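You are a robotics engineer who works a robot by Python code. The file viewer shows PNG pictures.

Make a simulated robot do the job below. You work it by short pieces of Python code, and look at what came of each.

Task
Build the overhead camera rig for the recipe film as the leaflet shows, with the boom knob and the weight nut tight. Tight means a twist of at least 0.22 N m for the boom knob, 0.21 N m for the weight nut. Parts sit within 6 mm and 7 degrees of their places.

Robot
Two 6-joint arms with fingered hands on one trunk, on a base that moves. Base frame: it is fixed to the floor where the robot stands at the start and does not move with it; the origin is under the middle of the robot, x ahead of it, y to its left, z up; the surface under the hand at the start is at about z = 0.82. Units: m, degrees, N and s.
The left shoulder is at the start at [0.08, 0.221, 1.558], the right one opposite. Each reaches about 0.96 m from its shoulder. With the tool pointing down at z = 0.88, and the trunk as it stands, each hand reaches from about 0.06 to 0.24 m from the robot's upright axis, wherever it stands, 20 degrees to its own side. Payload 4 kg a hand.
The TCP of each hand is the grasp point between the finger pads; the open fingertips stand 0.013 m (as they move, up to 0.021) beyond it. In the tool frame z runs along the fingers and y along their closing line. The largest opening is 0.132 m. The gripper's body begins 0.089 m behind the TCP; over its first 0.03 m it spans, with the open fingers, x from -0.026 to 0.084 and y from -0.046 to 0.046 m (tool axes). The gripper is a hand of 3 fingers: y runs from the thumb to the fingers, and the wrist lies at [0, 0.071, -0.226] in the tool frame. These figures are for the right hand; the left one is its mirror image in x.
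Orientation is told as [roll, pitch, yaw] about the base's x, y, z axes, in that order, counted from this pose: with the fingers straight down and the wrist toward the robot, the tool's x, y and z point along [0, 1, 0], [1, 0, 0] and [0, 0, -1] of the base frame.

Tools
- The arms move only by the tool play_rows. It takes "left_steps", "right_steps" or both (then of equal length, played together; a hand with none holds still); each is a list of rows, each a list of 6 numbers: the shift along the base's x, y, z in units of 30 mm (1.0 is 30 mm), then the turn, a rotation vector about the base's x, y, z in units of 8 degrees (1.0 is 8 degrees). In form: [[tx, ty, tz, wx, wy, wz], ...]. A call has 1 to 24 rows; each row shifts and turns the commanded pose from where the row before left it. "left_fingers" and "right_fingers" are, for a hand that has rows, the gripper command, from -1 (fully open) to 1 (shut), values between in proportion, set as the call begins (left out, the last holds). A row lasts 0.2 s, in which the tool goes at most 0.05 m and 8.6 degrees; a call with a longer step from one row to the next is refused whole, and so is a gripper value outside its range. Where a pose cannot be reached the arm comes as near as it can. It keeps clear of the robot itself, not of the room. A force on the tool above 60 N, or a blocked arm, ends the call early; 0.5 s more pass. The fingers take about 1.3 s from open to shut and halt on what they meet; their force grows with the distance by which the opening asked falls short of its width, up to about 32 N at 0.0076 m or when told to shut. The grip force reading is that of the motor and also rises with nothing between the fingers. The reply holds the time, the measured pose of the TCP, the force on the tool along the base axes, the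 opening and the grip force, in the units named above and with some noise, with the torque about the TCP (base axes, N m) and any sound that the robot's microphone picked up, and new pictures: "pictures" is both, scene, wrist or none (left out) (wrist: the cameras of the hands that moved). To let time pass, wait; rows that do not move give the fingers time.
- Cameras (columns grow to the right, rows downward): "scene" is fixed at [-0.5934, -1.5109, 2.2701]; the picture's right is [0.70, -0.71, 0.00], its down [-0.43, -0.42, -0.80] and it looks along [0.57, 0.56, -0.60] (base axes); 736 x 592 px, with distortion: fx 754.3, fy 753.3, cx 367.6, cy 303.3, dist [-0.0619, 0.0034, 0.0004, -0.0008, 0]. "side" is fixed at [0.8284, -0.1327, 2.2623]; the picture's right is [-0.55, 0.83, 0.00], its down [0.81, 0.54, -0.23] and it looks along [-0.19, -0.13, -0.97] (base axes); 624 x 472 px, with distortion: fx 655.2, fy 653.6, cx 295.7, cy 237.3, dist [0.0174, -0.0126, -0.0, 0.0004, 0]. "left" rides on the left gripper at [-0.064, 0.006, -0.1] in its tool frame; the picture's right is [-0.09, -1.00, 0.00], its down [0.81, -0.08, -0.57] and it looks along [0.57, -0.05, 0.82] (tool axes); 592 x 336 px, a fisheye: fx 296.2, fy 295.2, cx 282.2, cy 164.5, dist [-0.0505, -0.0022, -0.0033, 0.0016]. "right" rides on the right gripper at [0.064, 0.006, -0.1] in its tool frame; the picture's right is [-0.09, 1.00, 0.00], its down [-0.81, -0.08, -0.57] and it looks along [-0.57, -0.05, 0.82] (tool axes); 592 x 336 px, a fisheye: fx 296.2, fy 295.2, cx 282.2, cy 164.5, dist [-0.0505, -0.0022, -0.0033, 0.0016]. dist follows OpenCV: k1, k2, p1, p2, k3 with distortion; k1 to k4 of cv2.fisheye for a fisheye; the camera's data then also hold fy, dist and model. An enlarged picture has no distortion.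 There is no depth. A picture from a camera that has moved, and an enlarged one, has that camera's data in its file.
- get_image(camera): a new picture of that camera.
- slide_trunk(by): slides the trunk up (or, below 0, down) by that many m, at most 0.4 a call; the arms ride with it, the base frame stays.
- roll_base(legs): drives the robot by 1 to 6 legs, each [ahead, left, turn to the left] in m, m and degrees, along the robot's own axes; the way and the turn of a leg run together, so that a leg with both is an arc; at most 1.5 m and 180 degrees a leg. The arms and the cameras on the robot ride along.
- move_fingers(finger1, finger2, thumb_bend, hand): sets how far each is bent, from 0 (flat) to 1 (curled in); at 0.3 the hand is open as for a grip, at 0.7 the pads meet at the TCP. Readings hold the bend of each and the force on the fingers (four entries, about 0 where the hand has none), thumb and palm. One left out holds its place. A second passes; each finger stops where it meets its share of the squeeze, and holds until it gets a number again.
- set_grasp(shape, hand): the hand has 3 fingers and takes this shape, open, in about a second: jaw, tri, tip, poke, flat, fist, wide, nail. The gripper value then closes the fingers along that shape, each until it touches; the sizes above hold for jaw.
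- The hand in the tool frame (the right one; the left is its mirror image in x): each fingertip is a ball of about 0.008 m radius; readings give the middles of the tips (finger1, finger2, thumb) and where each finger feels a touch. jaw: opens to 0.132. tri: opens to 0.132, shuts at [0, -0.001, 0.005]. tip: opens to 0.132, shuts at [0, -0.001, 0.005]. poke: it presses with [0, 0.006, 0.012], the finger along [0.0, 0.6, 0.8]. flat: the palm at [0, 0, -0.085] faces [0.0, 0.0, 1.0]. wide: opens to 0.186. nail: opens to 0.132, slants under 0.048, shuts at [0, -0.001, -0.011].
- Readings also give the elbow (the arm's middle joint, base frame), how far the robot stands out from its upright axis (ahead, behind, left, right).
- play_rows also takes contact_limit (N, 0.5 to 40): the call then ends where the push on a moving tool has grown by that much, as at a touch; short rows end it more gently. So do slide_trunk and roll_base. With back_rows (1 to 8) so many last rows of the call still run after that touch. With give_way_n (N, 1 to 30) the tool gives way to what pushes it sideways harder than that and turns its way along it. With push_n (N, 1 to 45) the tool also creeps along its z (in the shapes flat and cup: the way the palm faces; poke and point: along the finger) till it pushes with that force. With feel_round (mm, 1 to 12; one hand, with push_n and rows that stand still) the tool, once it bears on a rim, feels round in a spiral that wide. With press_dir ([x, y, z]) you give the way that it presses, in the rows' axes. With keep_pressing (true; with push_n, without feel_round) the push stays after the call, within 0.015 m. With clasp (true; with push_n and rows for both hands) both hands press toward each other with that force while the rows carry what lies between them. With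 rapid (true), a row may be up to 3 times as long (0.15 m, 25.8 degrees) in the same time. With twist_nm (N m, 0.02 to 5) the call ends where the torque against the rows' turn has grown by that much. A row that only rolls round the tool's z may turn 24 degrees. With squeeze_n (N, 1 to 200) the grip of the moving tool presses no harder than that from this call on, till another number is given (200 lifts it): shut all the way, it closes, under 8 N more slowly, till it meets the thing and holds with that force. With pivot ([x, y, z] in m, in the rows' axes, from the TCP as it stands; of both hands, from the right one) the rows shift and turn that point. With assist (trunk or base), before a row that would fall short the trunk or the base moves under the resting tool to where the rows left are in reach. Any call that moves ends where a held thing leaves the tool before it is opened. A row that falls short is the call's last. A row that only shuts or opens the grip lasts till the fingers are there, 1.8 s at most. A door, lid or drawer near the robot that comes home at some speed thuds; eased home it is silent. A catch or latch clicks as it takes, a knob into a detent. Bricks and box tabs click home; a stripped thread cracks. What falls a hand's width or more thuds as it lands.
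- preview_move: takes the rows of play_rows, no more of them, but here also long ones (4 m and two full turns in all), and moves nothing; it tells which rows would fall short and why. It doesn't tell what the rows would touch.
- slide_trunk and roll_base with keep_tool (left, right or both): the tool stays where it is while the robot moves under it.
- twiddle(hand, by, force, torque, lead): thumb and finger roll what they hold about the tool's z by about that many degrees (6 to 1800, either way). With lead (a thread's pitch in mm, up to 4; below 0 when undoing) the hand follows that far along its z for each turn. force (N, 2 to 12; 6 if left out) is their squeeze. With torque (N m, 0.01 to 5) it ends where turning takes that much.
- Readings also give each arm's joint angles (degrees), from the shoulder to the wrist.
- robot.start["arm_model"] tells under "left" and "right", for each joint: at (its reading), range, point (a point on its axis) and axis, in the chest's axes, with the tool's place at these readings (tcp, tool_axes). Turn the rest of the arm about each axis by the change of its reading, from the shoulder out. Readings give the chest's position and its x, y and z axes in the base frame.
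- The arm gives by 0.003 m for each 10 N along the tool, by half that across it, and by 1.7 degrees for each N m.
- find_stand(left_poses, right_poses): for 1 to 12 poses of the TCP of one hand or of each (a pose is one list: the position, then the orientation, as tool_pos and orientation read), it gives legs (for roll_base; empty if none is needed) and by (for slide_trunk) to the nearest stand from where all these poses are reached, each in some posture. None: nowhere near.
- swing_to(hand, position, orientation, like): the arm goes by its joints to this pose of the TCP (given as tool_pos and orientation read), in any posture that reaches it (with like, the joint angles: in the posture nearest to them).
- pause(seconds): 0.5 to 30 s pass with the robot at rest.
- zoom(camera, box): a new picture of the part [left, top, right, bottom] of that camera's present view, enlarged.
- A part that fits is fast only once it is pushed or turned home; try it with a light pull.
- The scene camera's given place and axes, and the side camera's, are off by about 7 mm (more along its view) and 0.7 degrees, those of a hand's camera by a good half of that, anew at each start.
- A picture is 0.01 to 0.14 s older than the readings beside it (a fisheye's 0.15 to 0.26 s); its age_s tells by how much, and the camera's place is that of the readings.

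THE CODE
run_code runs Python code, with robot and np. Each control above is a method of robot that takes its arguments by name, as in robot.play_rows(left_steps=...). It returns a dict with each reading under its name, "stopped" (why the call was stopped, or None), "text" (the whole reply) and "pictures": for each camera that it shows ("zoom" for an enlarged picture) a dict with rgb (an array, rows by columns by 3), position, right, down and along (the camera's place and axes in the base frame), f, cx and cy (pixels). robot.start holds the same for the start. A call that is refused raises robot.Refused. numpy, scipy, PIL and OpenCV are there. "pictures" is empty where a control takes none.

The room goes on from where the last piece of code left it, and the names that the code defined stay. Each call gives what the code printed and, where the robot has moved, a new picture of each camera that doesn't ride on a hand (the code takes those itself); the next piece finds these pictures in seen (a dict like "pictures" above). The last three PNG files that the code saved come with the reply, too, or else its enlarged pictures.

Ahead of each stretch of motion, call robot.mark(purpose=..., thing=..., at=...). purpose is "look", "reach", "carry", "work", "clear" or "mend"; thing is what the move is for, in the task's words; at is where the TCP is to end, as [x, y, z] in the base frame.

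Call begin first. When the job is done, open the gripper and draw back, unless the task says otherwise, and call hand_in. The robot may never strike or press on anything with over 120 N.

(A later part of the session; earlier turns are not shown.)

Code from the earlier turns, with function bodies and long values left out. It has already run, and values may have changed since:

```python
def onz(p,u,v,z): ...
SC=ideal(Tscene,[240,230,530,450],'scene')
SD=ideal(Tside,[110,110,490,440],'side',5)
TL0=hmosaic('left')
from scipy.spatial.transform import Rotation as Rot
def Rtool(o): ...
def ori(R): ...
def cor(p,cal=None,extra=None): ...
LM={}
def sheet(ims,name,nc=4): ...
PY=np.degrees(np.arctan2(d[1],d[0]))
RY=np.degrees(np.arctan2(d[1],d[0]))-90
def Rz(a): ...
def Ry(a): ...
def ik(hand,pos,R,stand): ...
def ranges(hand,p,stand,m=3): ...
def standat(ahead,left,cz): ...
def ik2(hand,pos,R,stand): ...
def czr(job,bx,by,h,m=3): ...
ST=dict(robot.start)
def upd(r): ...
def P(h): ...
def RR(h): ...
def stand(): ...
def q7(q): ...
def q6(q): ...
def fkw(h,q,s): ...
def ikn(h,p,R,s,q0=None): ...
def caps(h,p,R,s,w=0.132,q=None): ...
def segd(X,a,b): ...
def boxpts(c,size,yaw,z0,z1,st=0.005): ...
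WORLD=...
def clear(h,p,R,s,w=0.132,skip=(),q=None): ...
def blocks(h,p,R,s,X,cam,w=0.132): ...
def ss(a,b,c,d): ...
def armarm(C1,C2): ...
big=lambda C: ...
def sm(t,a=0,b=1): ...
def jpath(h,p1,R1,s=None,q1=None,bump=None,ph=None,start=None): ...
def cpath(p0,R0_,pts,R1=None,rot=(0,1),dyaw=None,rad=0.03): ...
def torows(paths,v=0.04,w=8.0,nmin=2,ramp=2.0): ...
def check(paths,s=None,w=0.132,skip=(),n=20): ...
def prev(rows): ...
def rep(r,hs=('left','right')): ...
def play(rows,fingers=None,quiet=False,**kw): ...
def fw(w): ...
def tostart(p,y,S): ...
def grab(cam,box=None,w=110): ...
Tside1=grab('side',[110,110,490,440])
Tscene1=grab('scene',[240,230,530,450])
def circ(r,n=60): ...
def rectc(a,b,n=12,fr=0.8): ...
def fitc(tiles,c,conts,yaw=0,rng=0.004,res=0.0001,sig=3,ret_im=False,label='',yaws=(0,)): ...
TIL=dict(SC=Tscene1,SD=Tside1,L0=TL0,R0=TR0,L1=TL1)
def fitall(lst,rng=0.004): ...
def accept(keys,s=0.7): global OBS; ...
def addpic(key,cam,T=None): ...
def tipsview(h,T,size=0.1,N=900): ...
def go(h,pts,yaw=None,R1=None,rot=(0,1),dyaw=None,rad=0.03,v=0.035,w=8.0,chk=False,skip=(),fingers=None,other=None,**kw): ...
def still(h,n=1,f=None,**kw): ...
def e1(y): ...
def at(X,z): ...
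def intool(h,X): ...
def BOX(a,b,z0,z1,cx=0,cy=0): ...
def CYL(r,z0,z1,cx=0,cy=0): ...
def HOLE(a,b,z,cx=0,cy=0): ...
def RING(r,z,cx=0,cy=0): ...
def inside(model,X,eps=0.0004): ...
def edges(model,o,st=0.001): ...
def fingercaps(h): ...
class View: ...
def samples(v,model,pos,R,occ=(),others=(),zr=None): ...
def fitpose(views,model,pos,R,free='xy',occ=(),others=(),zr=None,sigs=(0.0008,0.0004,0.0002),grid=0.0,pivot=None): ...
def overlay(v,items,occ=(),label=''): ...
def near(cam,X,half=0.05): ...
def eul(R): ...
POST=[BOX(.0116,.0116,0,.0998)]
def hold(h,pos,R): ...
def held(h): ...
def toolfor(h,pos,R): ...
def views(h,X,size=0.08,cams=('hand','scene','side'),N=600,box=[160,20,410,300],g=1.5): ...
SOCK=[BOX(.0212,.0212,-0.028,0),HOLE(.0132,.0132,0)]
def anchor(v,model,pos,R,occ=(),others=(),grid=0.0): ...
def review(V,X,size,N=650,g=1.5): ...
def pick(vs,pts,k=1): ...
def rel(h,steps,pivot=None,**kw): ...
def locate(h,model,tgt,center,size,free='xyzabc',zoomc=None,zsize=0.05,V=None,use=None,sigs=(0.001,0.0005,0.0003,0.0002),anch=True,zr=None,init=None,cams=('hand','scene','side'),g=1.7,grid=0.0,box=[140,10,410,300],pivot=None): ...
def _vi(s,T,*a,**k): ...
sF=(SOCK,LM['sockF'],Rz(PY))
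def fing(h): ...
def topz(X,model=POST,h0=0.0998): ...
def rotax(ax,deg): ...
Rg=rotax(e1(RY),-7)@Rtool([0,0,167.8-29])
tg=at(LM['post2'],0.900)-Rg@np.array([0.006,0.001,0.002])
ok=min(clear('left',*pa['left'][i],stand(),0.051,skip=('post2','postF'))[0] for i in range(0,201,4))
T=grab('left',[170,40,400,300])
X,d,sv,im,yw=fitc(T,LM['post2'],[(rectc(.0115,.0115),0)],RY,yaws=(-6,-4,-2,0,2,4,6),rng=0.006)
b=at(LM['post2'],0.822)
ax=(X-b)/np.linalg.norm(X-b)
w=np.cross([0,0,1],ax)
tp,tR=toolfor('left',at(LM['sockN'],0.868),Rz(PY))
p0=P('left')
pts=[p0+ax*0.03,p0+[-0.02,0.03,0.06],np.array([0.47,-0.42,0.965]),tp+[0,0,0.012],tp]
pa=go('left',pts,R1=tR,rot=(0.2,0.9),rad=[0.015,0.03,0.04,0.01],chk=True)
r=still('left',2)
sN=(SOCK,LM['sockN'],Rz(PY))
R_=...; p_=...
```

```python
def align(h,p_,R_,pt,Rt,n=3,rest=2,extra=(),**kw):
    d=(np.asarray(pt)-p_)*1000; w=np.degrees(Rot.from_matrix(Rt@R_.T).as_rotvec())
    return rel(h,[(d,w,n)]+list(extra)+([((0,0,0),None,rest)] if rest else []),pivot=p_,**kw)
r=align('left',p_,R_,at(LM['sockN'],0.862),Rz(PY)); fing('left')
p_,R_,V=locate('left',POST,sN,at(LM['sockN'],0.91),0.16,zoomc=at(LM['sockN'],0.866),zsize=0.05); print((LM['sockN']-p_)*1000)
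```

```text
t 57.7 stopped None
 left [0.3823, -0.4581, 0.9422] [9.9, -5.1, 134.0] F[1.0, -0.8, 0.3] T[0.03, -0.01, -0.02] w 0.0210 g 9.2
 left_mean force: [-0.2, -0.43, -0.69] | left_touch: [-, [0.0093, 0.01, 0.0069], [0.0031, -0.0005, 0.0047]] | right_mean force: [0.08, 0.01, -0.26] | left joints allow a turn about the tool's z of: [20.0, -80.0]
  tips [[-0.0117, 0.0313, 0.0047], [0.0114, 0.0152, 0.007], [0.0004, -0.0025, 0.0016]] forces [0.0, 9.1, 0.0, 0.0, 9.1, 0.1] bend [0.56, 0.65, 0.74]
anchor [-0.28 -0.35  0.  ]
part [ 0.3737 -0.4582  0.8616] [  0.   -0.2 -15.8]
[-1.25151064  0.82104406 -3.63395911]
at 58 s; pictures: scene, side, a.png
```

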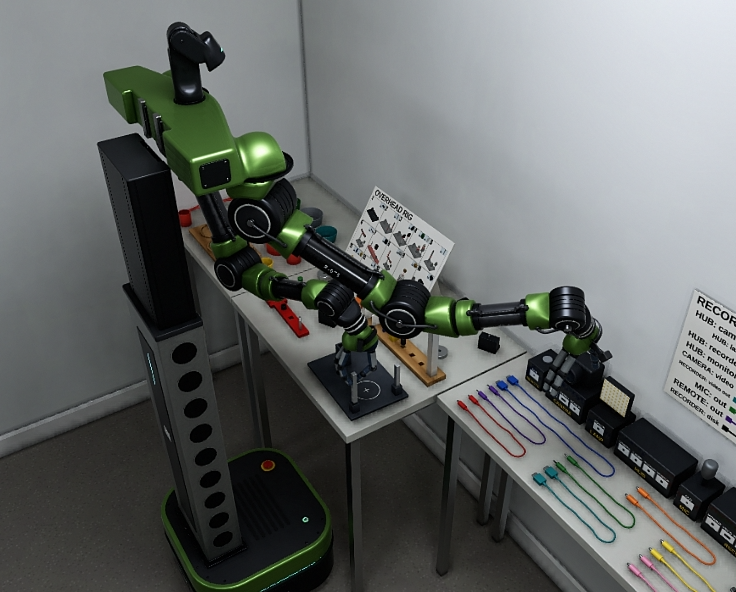

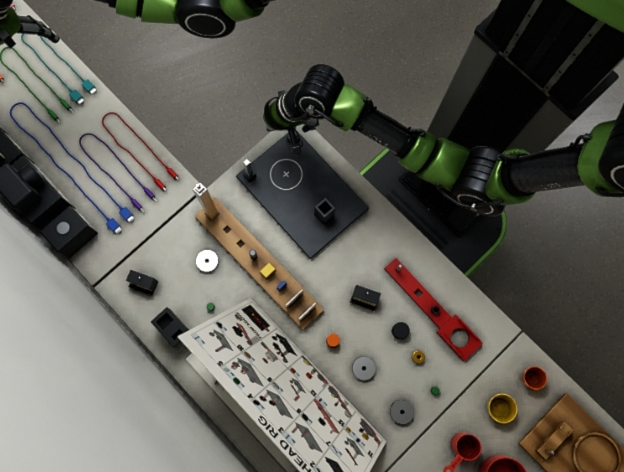

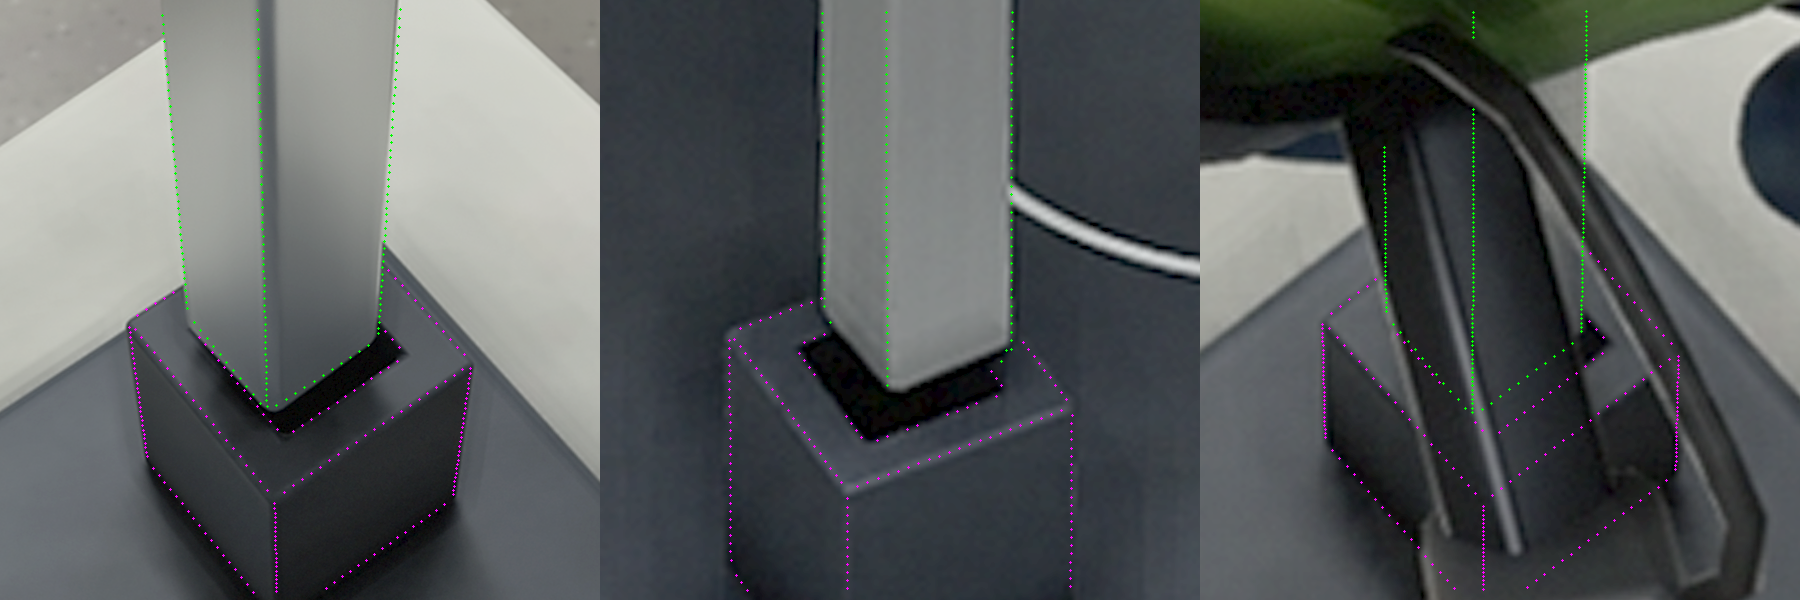

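```python
robot.mark(purpose='work',thing='second lamp post',at=(P('left')-[0.001,0,0.032]).tolist())
r=rel('left',[((-1.35,0.85,-0.5),(0,0,0.7),2),((0,0,-10),None,6)],contact_limit=3); fing('left')
if not r['stopped']:
    r=rel('left',[((0,0,-18),None,5),((0,0,-14),None,8)],contact_limit=11); fing('left')
p_,R_,V=locate('left',POST,sN,at(LM['sockN'],0.9),0.14,zoomc=at(LM['sockN'],0.89),zsize=0.11,zr=(0.859,1),cams=('hand','scene'))
```

```text
t 59.8 stopped None
 left [0.3811, -0.4575, 0.9315] [9.9, -5.3, 134.5] F[-0.1, 0.3, -0.4] T[-0.01, -0.04, 0.04] w 0.0210 g 9.3
 left_touch: [-, [0.009, 0.0113, 0.0056], [0.0042, 0.0001, 0.0052]] | left joints allow a turn about the tool's z of: [30.0, -80.0]
  tips [[-0.0117, 0.0313, 0.0047], [0.0114, 0.0152, 0.007], [0.0004, -0.0025, 0.0016]] forces [0.0, 9.0, 0.0, 0.0, 9.1, 0.0] bend [0.56, 0.65, 0.74]
t 62.9 stopped None
 left [0.3815, -0.4587, 0.9031] [10.2, -5.2, 134.5] F[1.9, -0.5, 8.9] T[-0.02, 0.08, 0.01] w 0.0201 g 10.9
 left_touch: [-, [0.0089, 0.0117, 0.0062], [0.0044, 0.0002, 0.0055]] | left joints allow a turn about the tool's z of: [30.0, -100.0]
  tips [[-0.0117, 0.0313, 0.0047], [0.0114, 0.0152, 0.007], [0.0002, -0.0021, -0.0005]] forces [0.0, 10.5, 0.0, 0.0, 12.0, 0.1] bend [0.56, 0.65, 0.76]
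anchor [-0.57 -0.69  0.  ]
part [ 0.3718 -0.4583  0.8235] [  0.2  -0.9 -16.1]
at 63 s; pictures: scene, side, a.png
```

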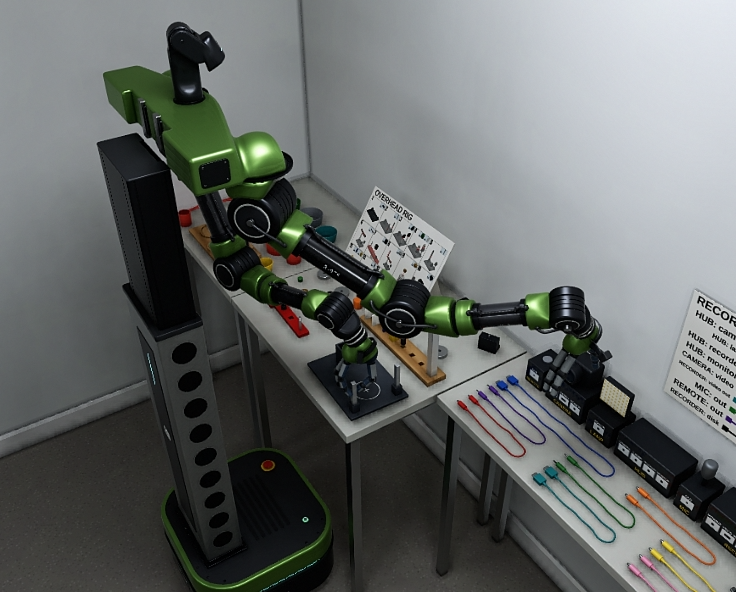

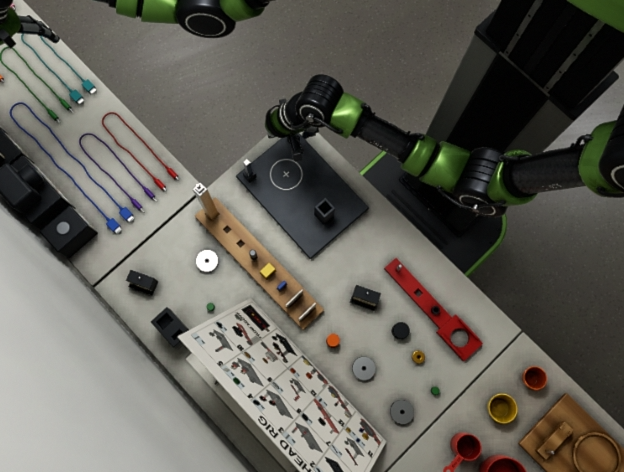

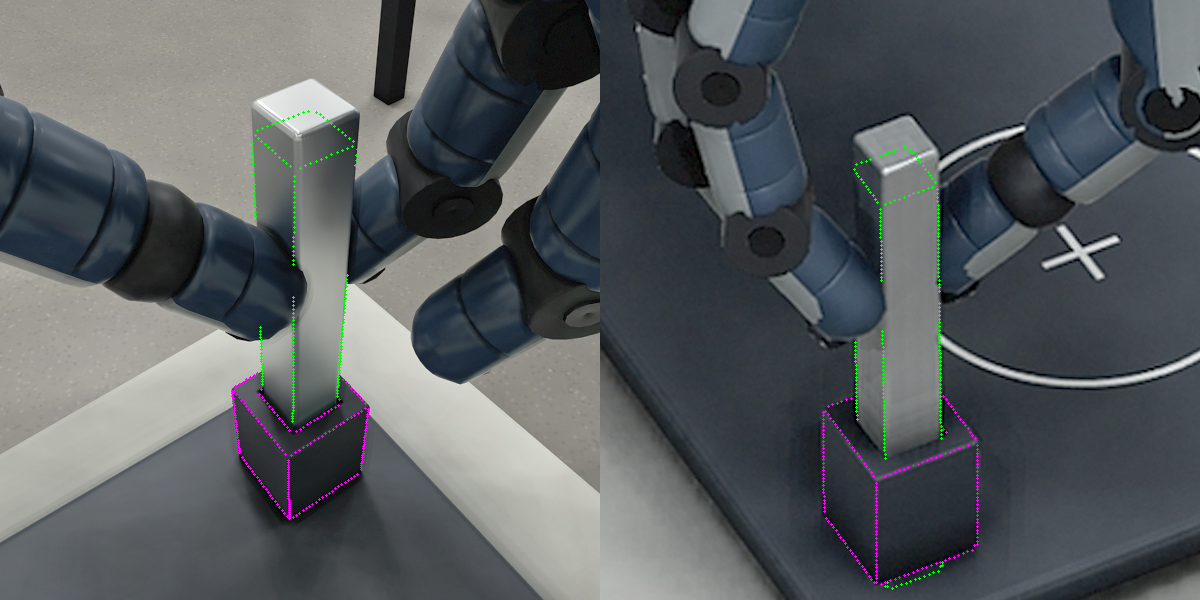

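```python
r=rel('left',[((0,0,5),None,2),((0,0,4),None,3),((0,0,0),None,2)]); fing('left')
p_,R_,V=locate('left',POST,sN,at(LM['sockN'],0.9),0.14,zoomc=at(LM['sockN'],0.89),zsize=0.11,zr=(0.859,1),cams=('hand','scene'),init=(at(LM['sockN'],0.8315),Rz(PY)))
```

```text
t 64.4 stopped None
 left [0.3811, -0.4578, 0.9086] [9.8, -5.3, 134.5] F[0.0, 0.3, -0.3] T[0.01, 0.0, 0.02] w 0.0202 g 9.6
 left_mean force: [0.1, -0.02, -0.04] | left_touch: [-, [0.0092, 0.0126, 0.0064], [0.0048, 0.0012, 0.0054]] | right_mean force: [0.2, -0.08, 0.02] | left joints allow a turn about the tool's z of: [30.0, -90.0]
  tips [[-0.0117, 0.0313, 0.0047], [0.0114, 0.0152, 0.007], [-0.0002, -0.0023, 0.0008]] forces [0.1, 9.2, 0.0, 0.0, 9.4, 0.1] bend [0.56, 0.65, 0.75]
anchor [-0.56 -2.23  0.  ]
part [ 0.3735 -0.4564  0.8343] [  0.4  -1.8 -16.1]
at 64 s; pictures: scene, side, a.png
```

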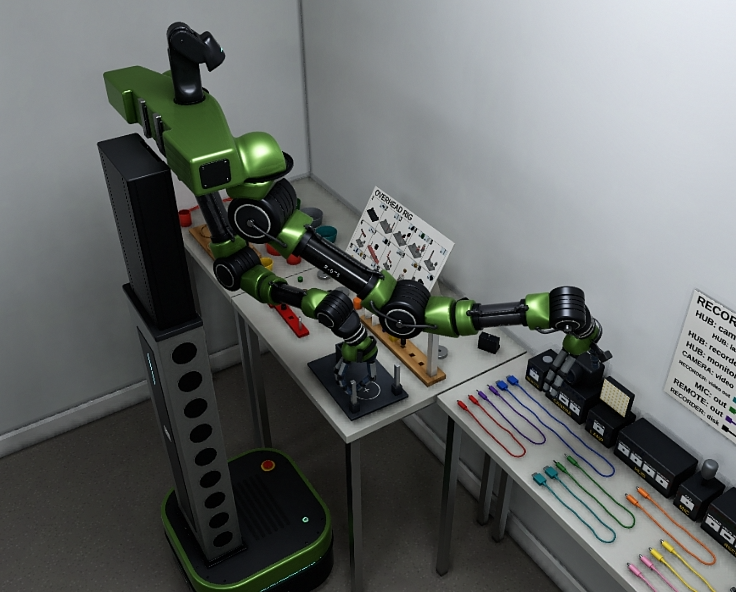

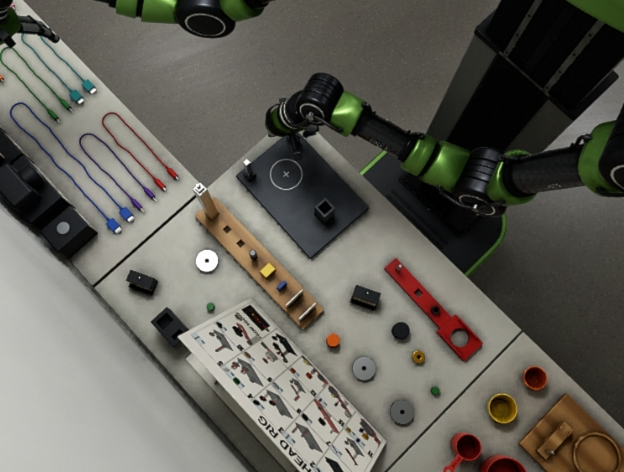

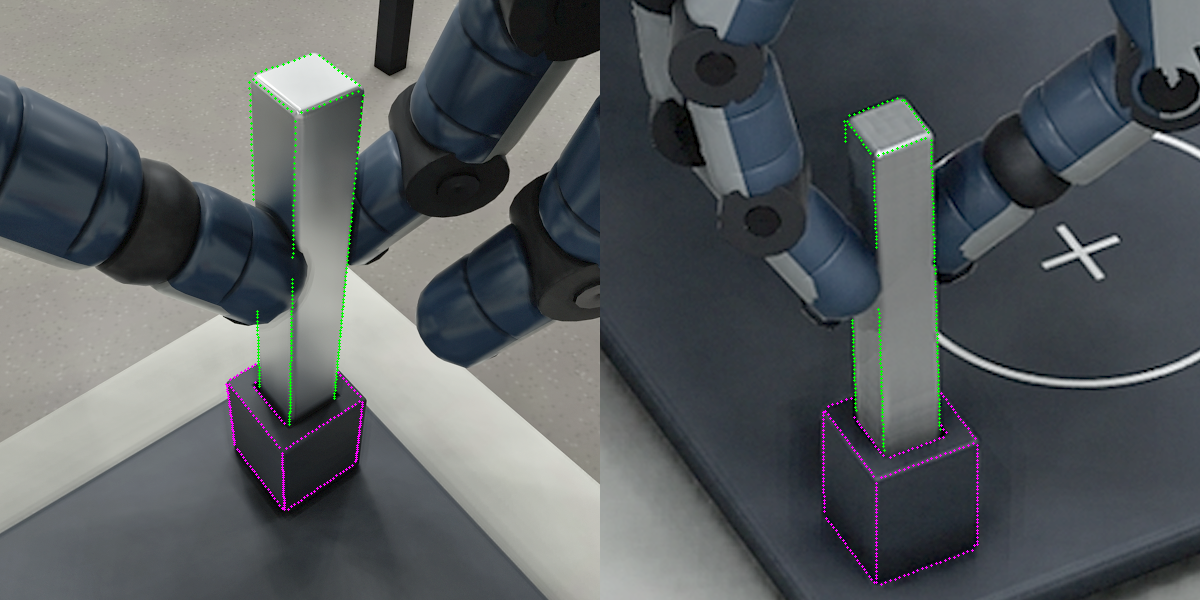

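```python
def static(model,pos,R,center,size,cams=('scene','side'),free='xyzabc',zr=None,others=(),zsize=None,zoomc=None,h='left',name='a.png',sigs=(0.0008,0.0004,0.0002),g=1.6,grid=0.0):
    W=views(h,center,size,cams,1000); oc=[(a,b,r*0.8) for hh in('left','right') for a,b,r in fingercaps(hh)]
    p,R=fitpose(W,model,pos,R,free,oc,others,zr=zr,sigs=sigs,grid=grid); print('static',np.round(p,4),eul(R))
    W2=review(W,center if zoomc is None else zoomc,zsize or size,600,g); ims=[overlay(v,[(model,p,R)]+list(others),oc) for v in W2]
    if name: sheet(ims,name,3)
    return p,R,ims
p,R,ims=static(POST,at(LM['sockF'],0.83),Rz(PY),at(LM['sockF'],0.89),0.1,zr=(0.859,1),others=[sF]); print(p+R[:,2]*0.0998-LM['sockF'])
```

```text
static [ 0.5006 -0.4902  0.8297] [  0.2   0.  -14.6]
[0.00051064 0.00037086 0.0715197 ]
at 64 s; pictures: a.png
```

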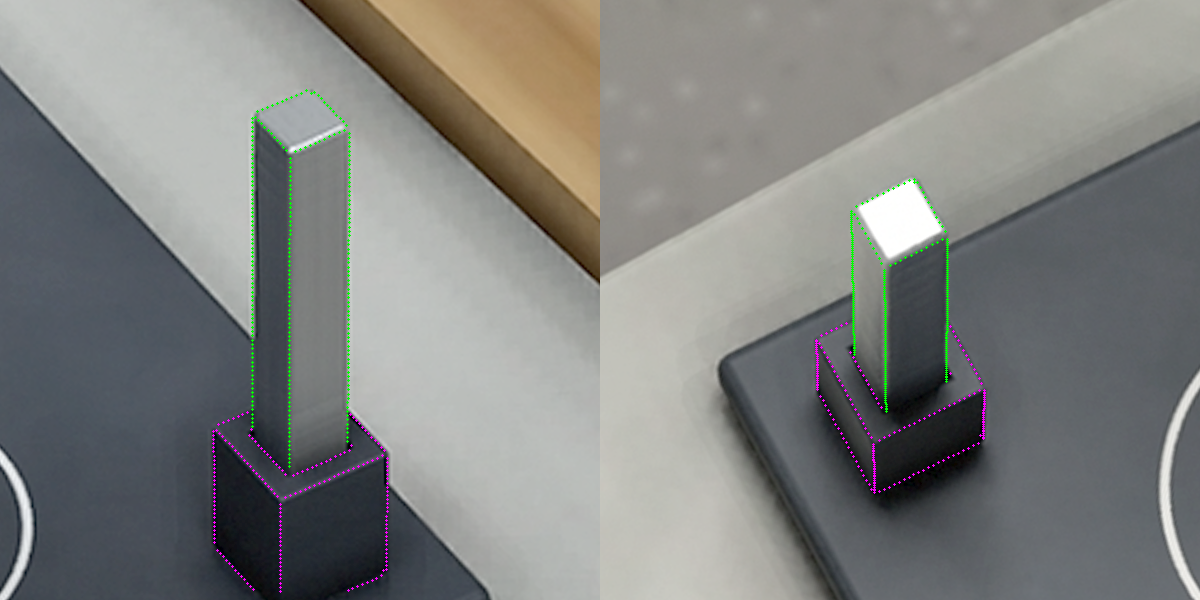

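```python
def mf(h): return np.array(ST.get(h+'_mean force',ST[h+'_force']))
def probe(h,steps,lim=None):
    for dz in steps:
        r=rel(h,[((0,0,dz),None,max(1,int(abs(dz)/3))),((0,0,0),None,2)],quiet=True); ex=[l for l in r['text'].split('\n') if 'sound' in l or 'click' in l or 'heard' in l]
        print('dz',dz,'z',ST[h+'_tool_pos'][2],'F',mf(h),'g',ST[h+'_grip_force'],r['stopped'] or '',ex)
        if r['stopped'] or (lim and abs(mf(h)[2])>lim): break
r=rel('left',[((0,0,16),None,3)],quiet=True,squeeze_n=32)
probe('left',[-12,-4,-3,-3,-3,-3,-3],lim=13); fing('left')
```

```text
dz -12 z 0.9053 F [ 2.22 -0.81  7.23] g 10.5  []
dz -4 z 0.9002 F [ 1.78 -0.93  5.33] g 9.3  []
dz -3 z 0.8988 F [ 2.19 -0.77  8.24] g 9.9  []
dz -3 z 0.8962 F [ 2.2  -0.28  5.36] g 9.5  []
dz -3 z 0.8915 F [ 2.67 -0.22  7.48] g 9.3  []
dz -3 z 0.8892 F [ 2.21 -0.34  7.35] g 10.2  []
dz -3 z 0.8867 F [ 3.7  -0.73  7.81] g 10.1  []
  tips [[-0.0117, 0.0313, 0.0047], [0.0122, 0.014, 0.0067], [-0.0009, -0.0024, 0.0025]] forces [0.1, 8.7, 0.0, 0.0, 12.4, 0.0] bend [0.56, 0.66, 0.7]
at 71 s; pictures: scene, side
```

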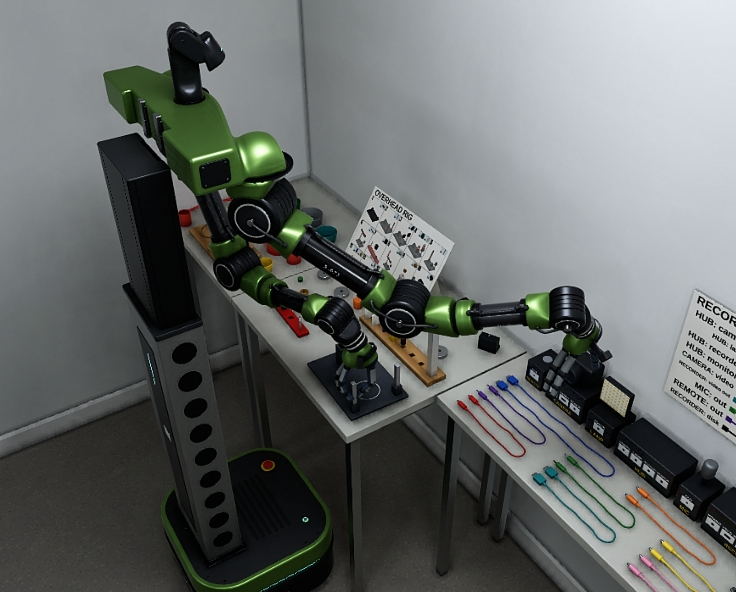

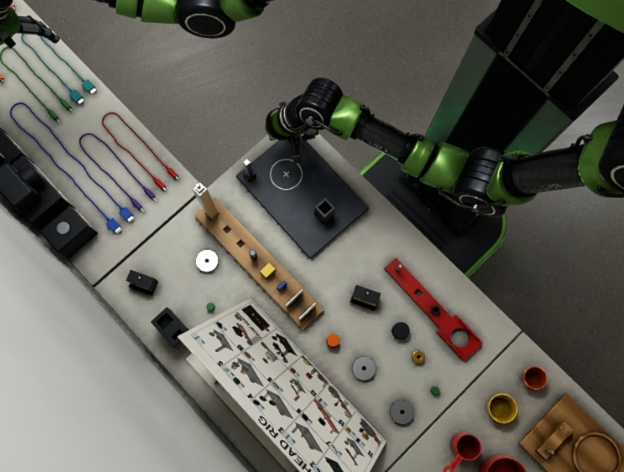

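```python
r=rel('left',[((2.0,-0.5,2.5),None,2),((0,0,0),None,2)]); 
probe('left',[1.5,1.5,1.5,1.5],lim=3.0); fing('left')
p_,R_,V=locate('left',POST,sN,at(LM['sockN'],0.9),0.14,zoomc=at(LM['sockN'],0.89),zsize=0.11,zr=(0.859,1),cams=('hand','scene'),init=(at(LM['sockN'],0.8315),Rz(PY)))
```

```text
t 71.9 stopped None
 left [0.3813, -0.4592, 0.8868] [10.0, -5.2, 134.5] F[1.7, -0.4, 6.5] T[0.01, 0.02, -0.01] w 0.0196 g 9.4
 left_mean force: [0.64, -0.63, 6.11] | left_touch: [-, [0.0098, 0.0113, 0.0063], [0.0039, 0.0009, 0.0071]] | right_mean force: [0.08, 0.15, -0.01] | left joints allow a turn about the tool's z of: [20.0, -120.0]
dz 1.5 z 0.887 F [ 0.39 -1.14  3.61] g 8.9  []
  tips [[-0.0117, 0.0313, 0.0047], [0.0122, 0.014, 0.0067], [-0.0009, -0.0024, 0.0025]] forces [0.0, 8.5, 0.0, 0.0, 9.2, 0.1] bend [0.56, 0.66, 0.7]
anchor [-0.46  0.88  0.  ]
part [ 0.3705 -0.4588  0.8302] [ -1.4   0.4 -16.8]
at 73 s; pictures: scene, side, a.png
```

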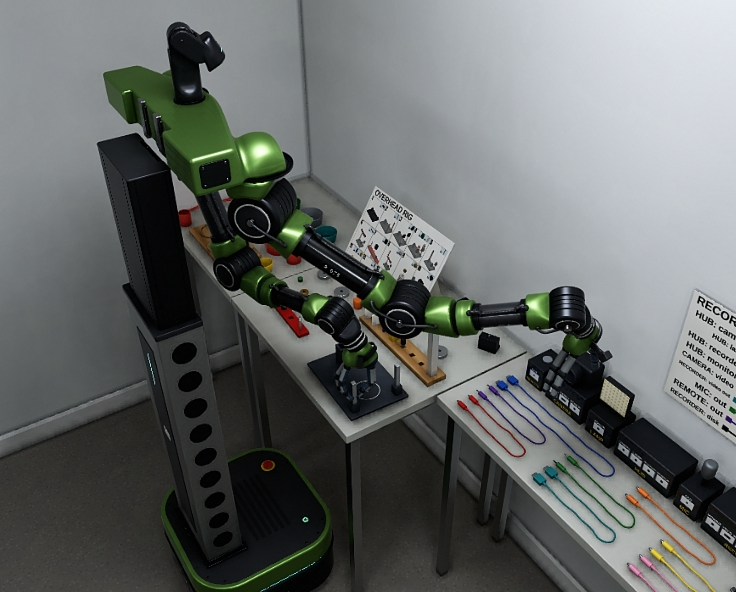

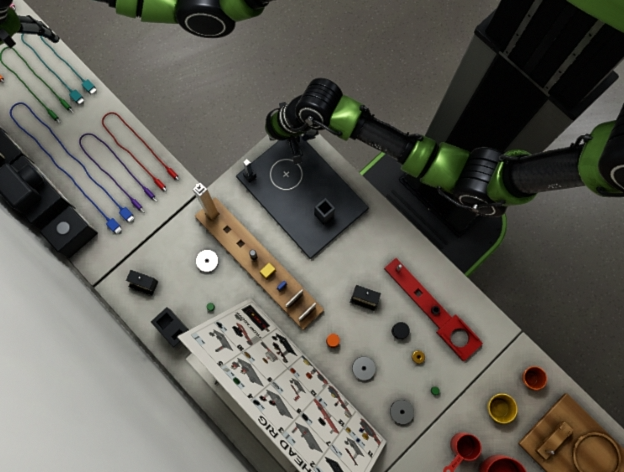

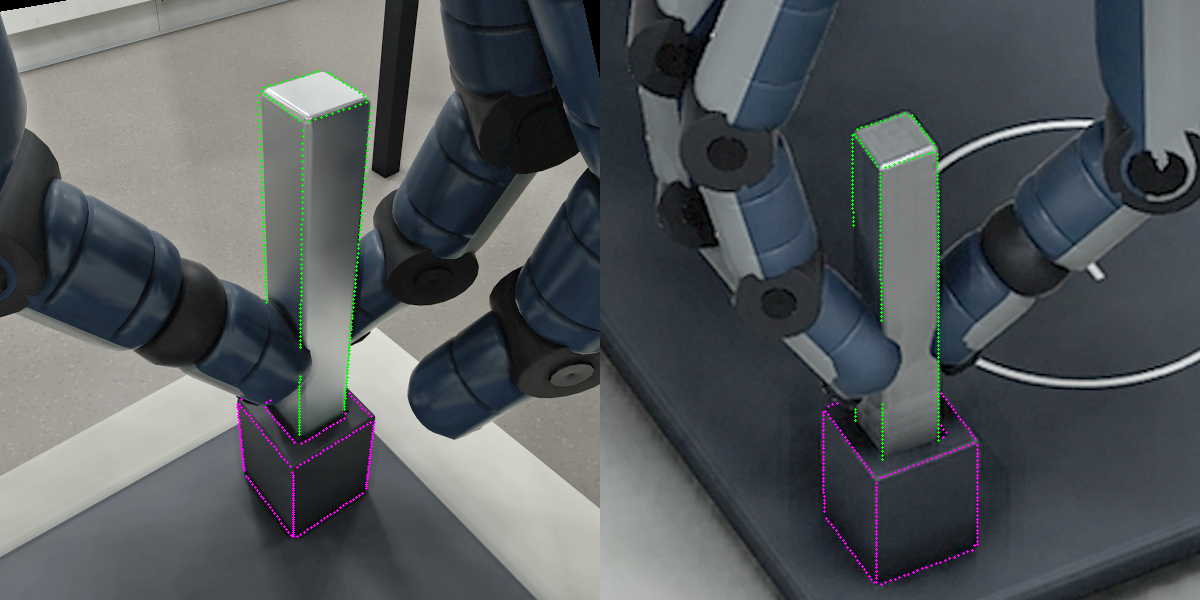

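```python
def pull(h,steps,lim=2.0):
    for dz in steps:
        r=rel(h,[((0,0,dz),None,1),((0,0,0),None,2)],quiet=True)
        print('dz',dz,'z',ST[h+'_tool_pos'][2],'F',mf(h),'g',ST[h+'_grip_force'],r['stopped'] or '')
        if r['stopped'] or mf(h)[2]<-lim: break
pull('left',[2,1.2,1.2,1.2])
```

```text
dz 2 z 0.8872 F [-0.4  -0.98  1.14] g 8.3 
dz 1.2 z 0.8893 F [ 0.58 -1.1  -0.78] g 8.5 
dz 1.2 z 0.8902 F [ 0.63 -0.63 -0.6 ] g 8.2 
dz 1.2 z 0.8914 F [ 0.68 -1.64 -1.48] g 8.8
at 75 s; pictures: scene, side
```

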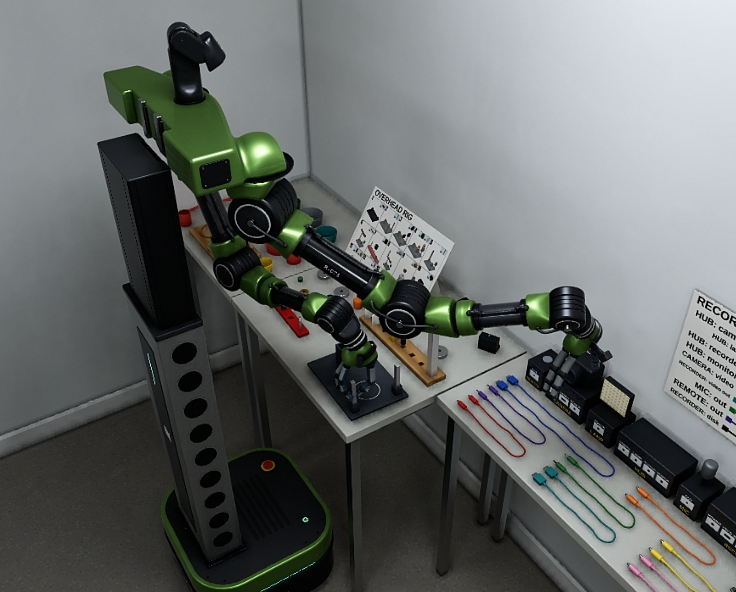

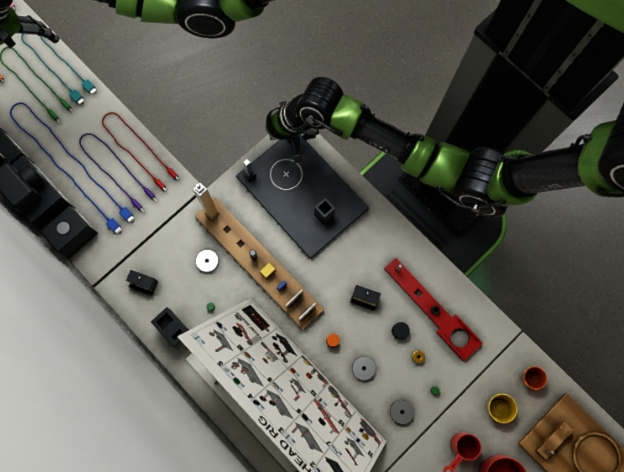

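```python
r=rel('left',[((0,0.5,-6),None,2),((0,0,0),None,1)])
robot.mark(purpose='clear',thing='second lamp post',at=(P('left')+[0,0,0.08]).tolist())
r=still('left',2,fw(0.06)); fing('left')
WORLD['postN']=boxpts(LM['sockN'],(.012,.012),PY,0.83,0.93)
print(LM['pinA'],LM['pinB'])
LAMP=[BOX(.0256,.0556,0,.044,cx=.0022),BOX(.011,.0556,0,.014,cx=.0205),CYL(.0025,.044,.053)]
ims=[]; LP={}
for n,Ts in(('pinA',[Tside1,Tscene1,TL0]),('pinB',[Tside1,Tscene1,TIL['L2'],TIL['L3']])):
    c=LM[n]-[0,0,0.028]; W=[View(T,c,0.1,900,2.0) for T in Ts]
    p,R=fitpose(W,[LAMP[0],LAMP[2]],LM[n]-[0,0,0.053],Rz(14),'xyzc',zr=(0.845,1),sigs=(0.0008,0.0004,0.0002)); print(n,np.round(p,4),eul(R)); LP[n]=(p,R)
    ims+=[overlay(View(T,c,0.09,500,2.2),[(LAMP,p,R)]) for T in Ts]
sheet(ims,'a.png',4)
```

```text
t 76.2 stopped None
 left [0.3818, -0.4563, 0.8869] [10.0, -5.2, 134.5] F[1.6, -1.7, 2.7] T[-0.05, 0.01, 0.04] w 0.0201 g 8.6
 left_touch: [-, [0.0094, 0.0107, 0.0057], [0.0027, 0.0014, 0.0061]] | left joints allow a turn about the tool's z of: [20.0, -110.0]
t 78.4 stopped None
 left [0.3823, -0.4564, 0.8865] [9.9, -5.3, 134.5] F[0.5, 0.5, -0.2] T[-0.01, 0.0, 0.01] w 0.0606 g 0.0
 left_mean force: [-0.05, -0.31, 0.74] | right_mean force: [-0.07, 0.15, -0.09] | left joints allow a turn about the tool's z of: [20.0, -110.0]
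  tips [[-0.0121, 0.0391, 0.0044], [0.0122, 0.0382, 0.0051], [0.0003, -0.0393, 0.0039]] forces [0.0, 0.1, 0.1, 0.0, 0.0, 0.1] bend [0.51, 0.52, 0.51]
[ 0.58323764 -0.12247276  0.87095648] [ 0.83021895 -0.54642186  0.87095377]
pinA [ 0.5831 -0.1222  0.8189] [ 0.   0.  14.7]
pinB [ 0.83   -0.5466  0.8187] [ 0.   0.  14.3]
at 78 s; pictures: scene, side, a.png
```

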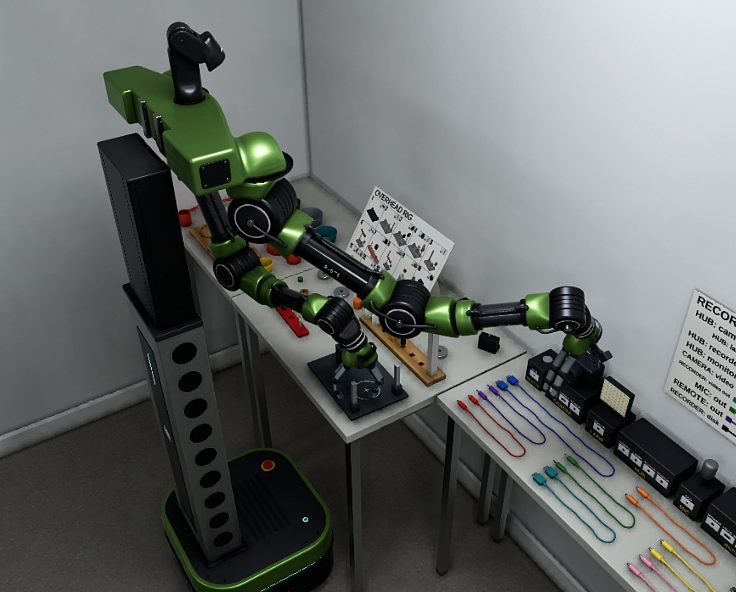

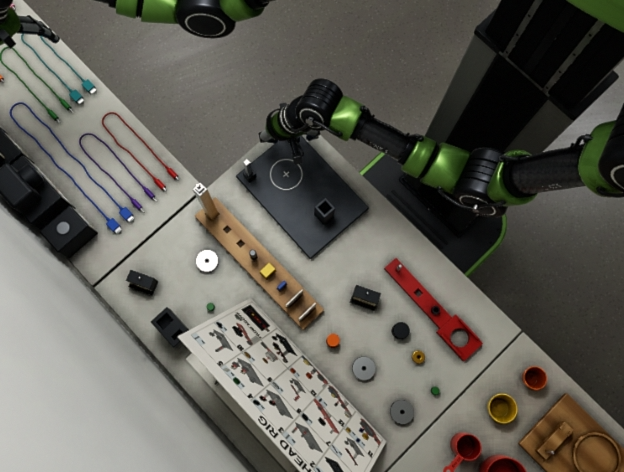

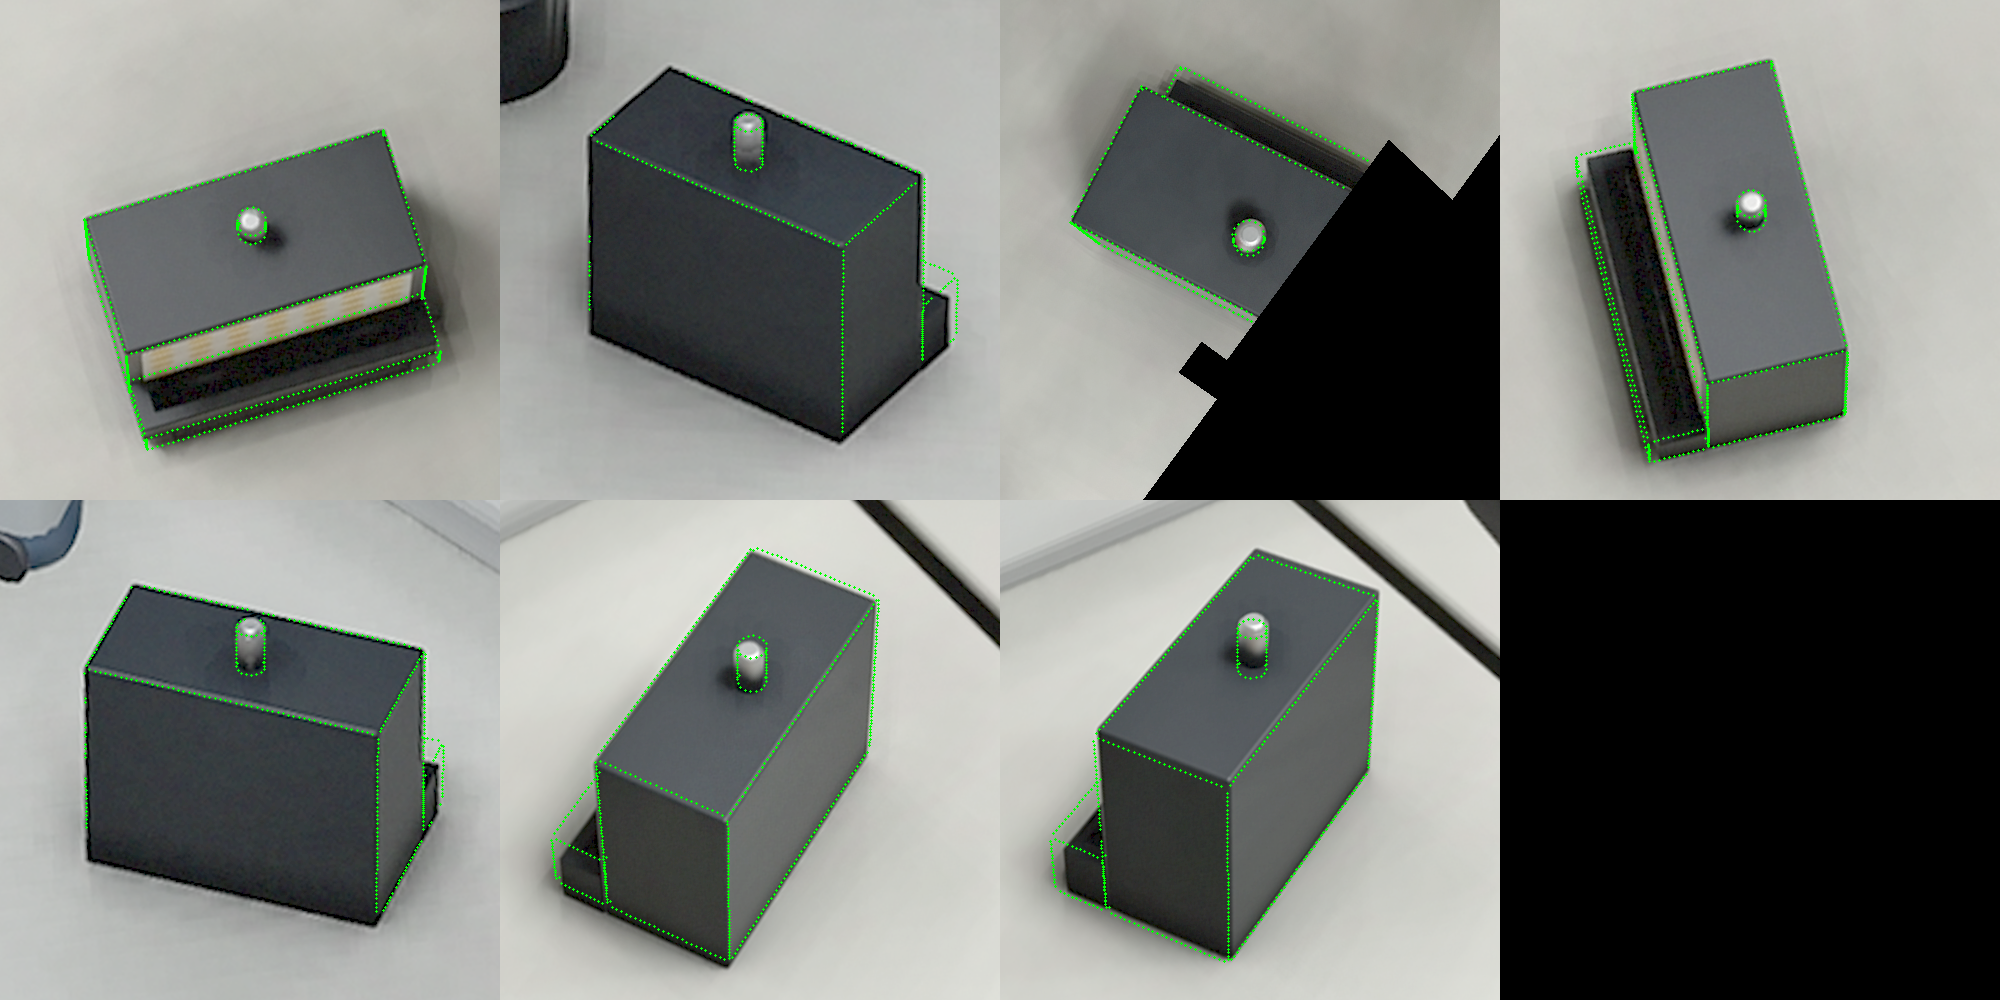

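```python
LAMP=[BOX(.0256,.0556,0,.0448,cx=.0022),BOX(.0086,.0556,0,.0112,cx=.0193),CYL(.0025,.0448,.0538)]
for n in LP: LP[n]=(LP[n][0]-[0,0,0.0008],LP[n][1])
TZ=0.818; cS=cor(SC); cD=cor(SD)
for X in(onz(cS,1722,737,TZ),onz(cS,1450,505,TZ),onz(cD,5,975,TZ),onz(cD,450,1455,TZ)): print(np.round(X,3),round(X@e1(RY),3))
a,b=np.meshgrid(np.arange(-1.2,0.5,0.02),np.arange(0.82,1.5,0.02)); WORLD['wall']=1.0*e1(RY)+a.reshape(-1,1)*e1(RY+90)+b.reshape(-1,1)*np.array([0,0,1.])
WORLD['devices']=boxpts(e1(RY)*0.945+e1(RY+90)*(-0.75),(0.11,0.55),RY,TZ,0.97,0.02)
def lampgrip(n,z=0.856):
    p,R=LP[n]; return at(p+R@np.array([0.0022,0,0]),z),np.degrees(np.arctan2(R[1,0],R[0,0]))
gB,yB=lampgrip('pinB'); RgB=Rtool([0,0,yB-180]); gB=gB+RgB@np.array([0,0.0007,0])
s=stand(); print(ik('right',gB,RgB,s), clear('right',gB,RgB,s,0.06,skip=('lampB',)))
wL=np.array([0.52,-0.06,1.0]); 
pa=dict(left=cpath(P('left'),RR('left'),[at(P('left'),0.975)+[0.002,0.008,0],wL],Rtool([0,0,-150]),rot=(0.15,1),rad=0.04),
        right=cpath(P('right'),RR('right'),[np.array([0.76,-0.66,1.06]),at(gB,0.97),at(gB,0.91)],RgB,rad=[0.1,0.04]))
check(pa,w=0.06)
```

```text
[ 0.897 -0.638  0.818] 1.011
[ 0.949 -0.429  0.818] 1.018
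[ 0.915 -0.578  0.818] 1.016
[ 0.971 -0.293  0.818] 1.011
(array([  8.97661048,  37.91052663,  38.47110015,  30.95742584,
       -46.72246249, 128.83932333]), np.float64(9.476366323499242), np.float64(0.7020164042420023)) (0.013, 'finger', 'wall')
left clear (0.016, 'tip', 'postN', 0) margin 6.2 Dmax 0.596 zmin 0.886 maxjump 5.0 end [ -38.  -20.  137.  -41. -105. -115.]
right clear (0.012, 'finger', 'wall', 190) margin 23.6 Dmax 0.674 zmin 0.91 maxjump 6.0 end [  9.  34.  54.  26. -57. 136.]
arm-arm 0.057
at 78 s; pictures: none, as the robot has not moved
```

```python
wL=np.array([0.6,-0.02,1.02])
pa['left']=cpath(P('left'),RR('left'),[at(P('left'),0.975)+[0.002,0.008,0],wL],Rtool([0,0,-140]),rot=(0.15,1),rad=0.04)
print(min(clear('right',*pa['right'][i],s,0.06,skip=('wall','lampB')) for i in range(0,201,5)), clear('right',gB,RgB,s,0.06,skip=('wall','lampB')))
check(pa,w=0.06)
robot.mark(purpose='reach',thing='far lamp head',at=at(gB,0.91).tolist())
r=play(torows(pa,0.035),fingers=dict(right=fw(0.056))); r=still('right',1,quiet=True)
T=addpic('R4','right'); W=[View(T,LP['pinB'][0]+[0,0,0.025],0.1,700,2.0)]
p,R=fitpose(W,LAMP,*LP['pinB'],'xyc',fingercaps('right')); print(p-LP['pinB'][0],eul(R)); sheet([overlay(W[0],[(LAMP,p,R)],fingercaps('right'))],'a.png')
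```

```text
(0.043, 'tip', 'devices') (0.023, 'fore', 'mast')
left clear (0.016, 'tip', 'postN', 0) margin 6.9 Dmax 0.596 zmin 0.886 maxjump 6.0 end [ -20.  -11.  133.  -39. -104. -124.]
right clear (0.012, 'finger', 'wall', 190) margin 23.6 Dmax 0.674 zmin 0.91 maxjump 6.0 end [  9.  34.  54.  26. -57. 136.]
arm-arm 0.064
t 83.8 stopped None
 left [0.5988, -0.0212, 1.0187] [-0.1, 0.2, -140.0] F[0.0, -0.1, -0.5] T[0.02, -0.02, -0.02] w 0.0606 g 0.1
 right [0.8325, -0.5463, 0.9107] [0.1, -0.2, -165.5] F[-0.5, 0.2, -0.5] T[-0.02, 0.02, 0.02] w 0.0559 g 0.0
 left joints allow a turn about the tool's z of: [50.0, -10.0] | right joints allow a turn about the tool's z of: [20.0, -50.0]
[-0.0004788  -0.00156341  0.        ] [ 0.   0.  14.4]
at 84 s; pictures: scene, side, a.png
```

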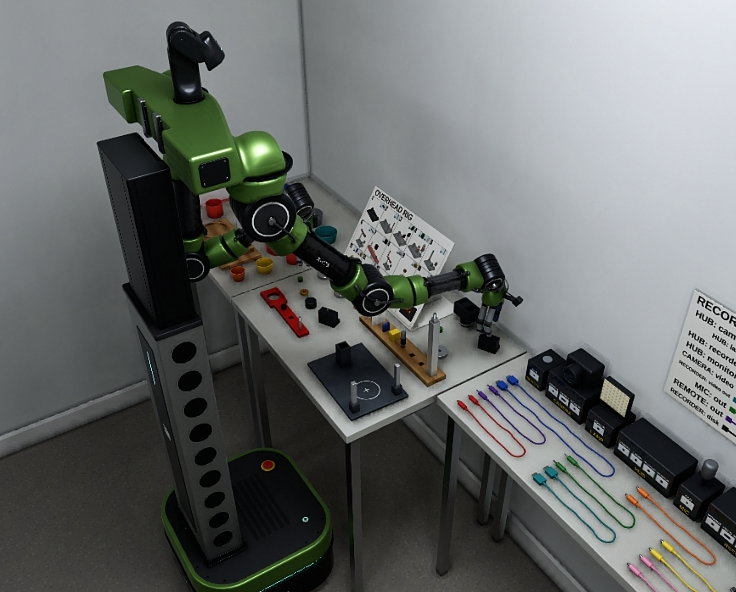

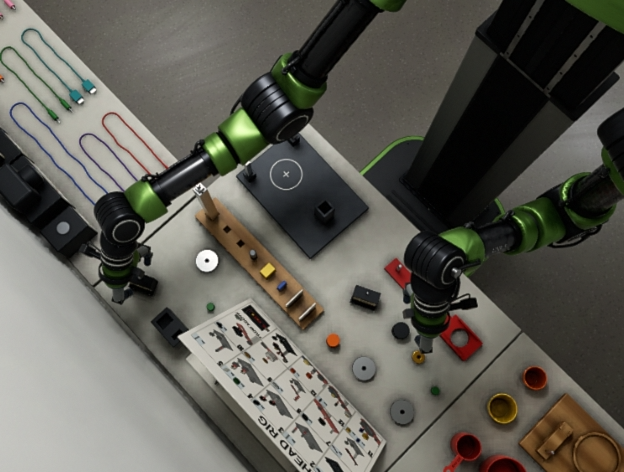

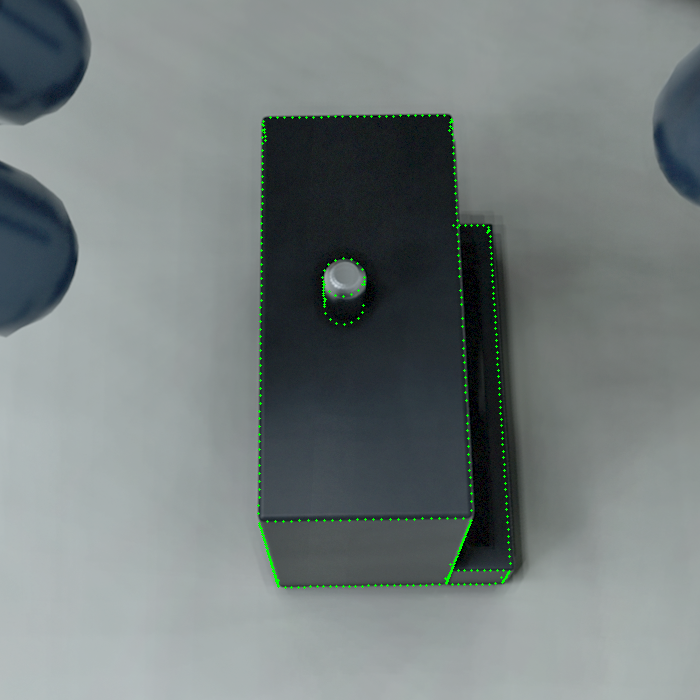

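```python
tg=gB+(p-LP['pinB'][0])*0.7
robot.mark(purpose='reach',thing='far lamp head',at=tg.tolist())
r=go('right',tg,R1=RgB,v=0.025)
r=still('right',1,1,squeeze_n=22); fing('right')
p_,R_,V=locate('right',LAMP,None,LP['pinB'][0]+[0,0,0.025],0.1,zsize=0.1,init=LP['pinB'],cams=('hand','scene'),box=[140,10,430,300],g=2.2)
```

```text
t 85.4 stopped None
 right [0.8307, -0.5483, 0.8569] [0.1, 0.3, -166.0] F[-0.2, -0.2, 0.6] T[0.01, -0.01, 0.0] w 0.0559 g 0.1
 right joints allow a turn about the tool's z of: [20.0, -30.0]
t 87.3 stopped None
 right [0.8307, -0.5481, 0.8566] [0.1, 0.3, -166.0] F[-0.3, 0.3, -0.2] T[0.0, -0.02, 0.0] w 0.0227 g 22.0
 left_mean force: [0.11, 0.06, -0.18] | right_mean force: [-0.01, -0.1, 0.23] | right_touch: [[0.0126, 0.0124, 0.005], [-0.0112, 0.0129, 0.0054], [-0.0003, -0.0131, 0.0026]] | right joints allow a turn about the tool's z of: [20.0, -30.0]
  tips [[0.0123, 0.0191, 0.0045], [-0.0121, 0.0184, 0.0047], [-0.0004, -0.0185, 0.0033]] forces [10.0, 10.0, 0.0, 0.1, 20.2, 0.0] bend [0.64, 0.64, 0.63]
part [ 0.8291 -0.5465  0.8172] [-0.1 -2.1 13.9]
at 87 s; pictures: scene, side, a.png
```

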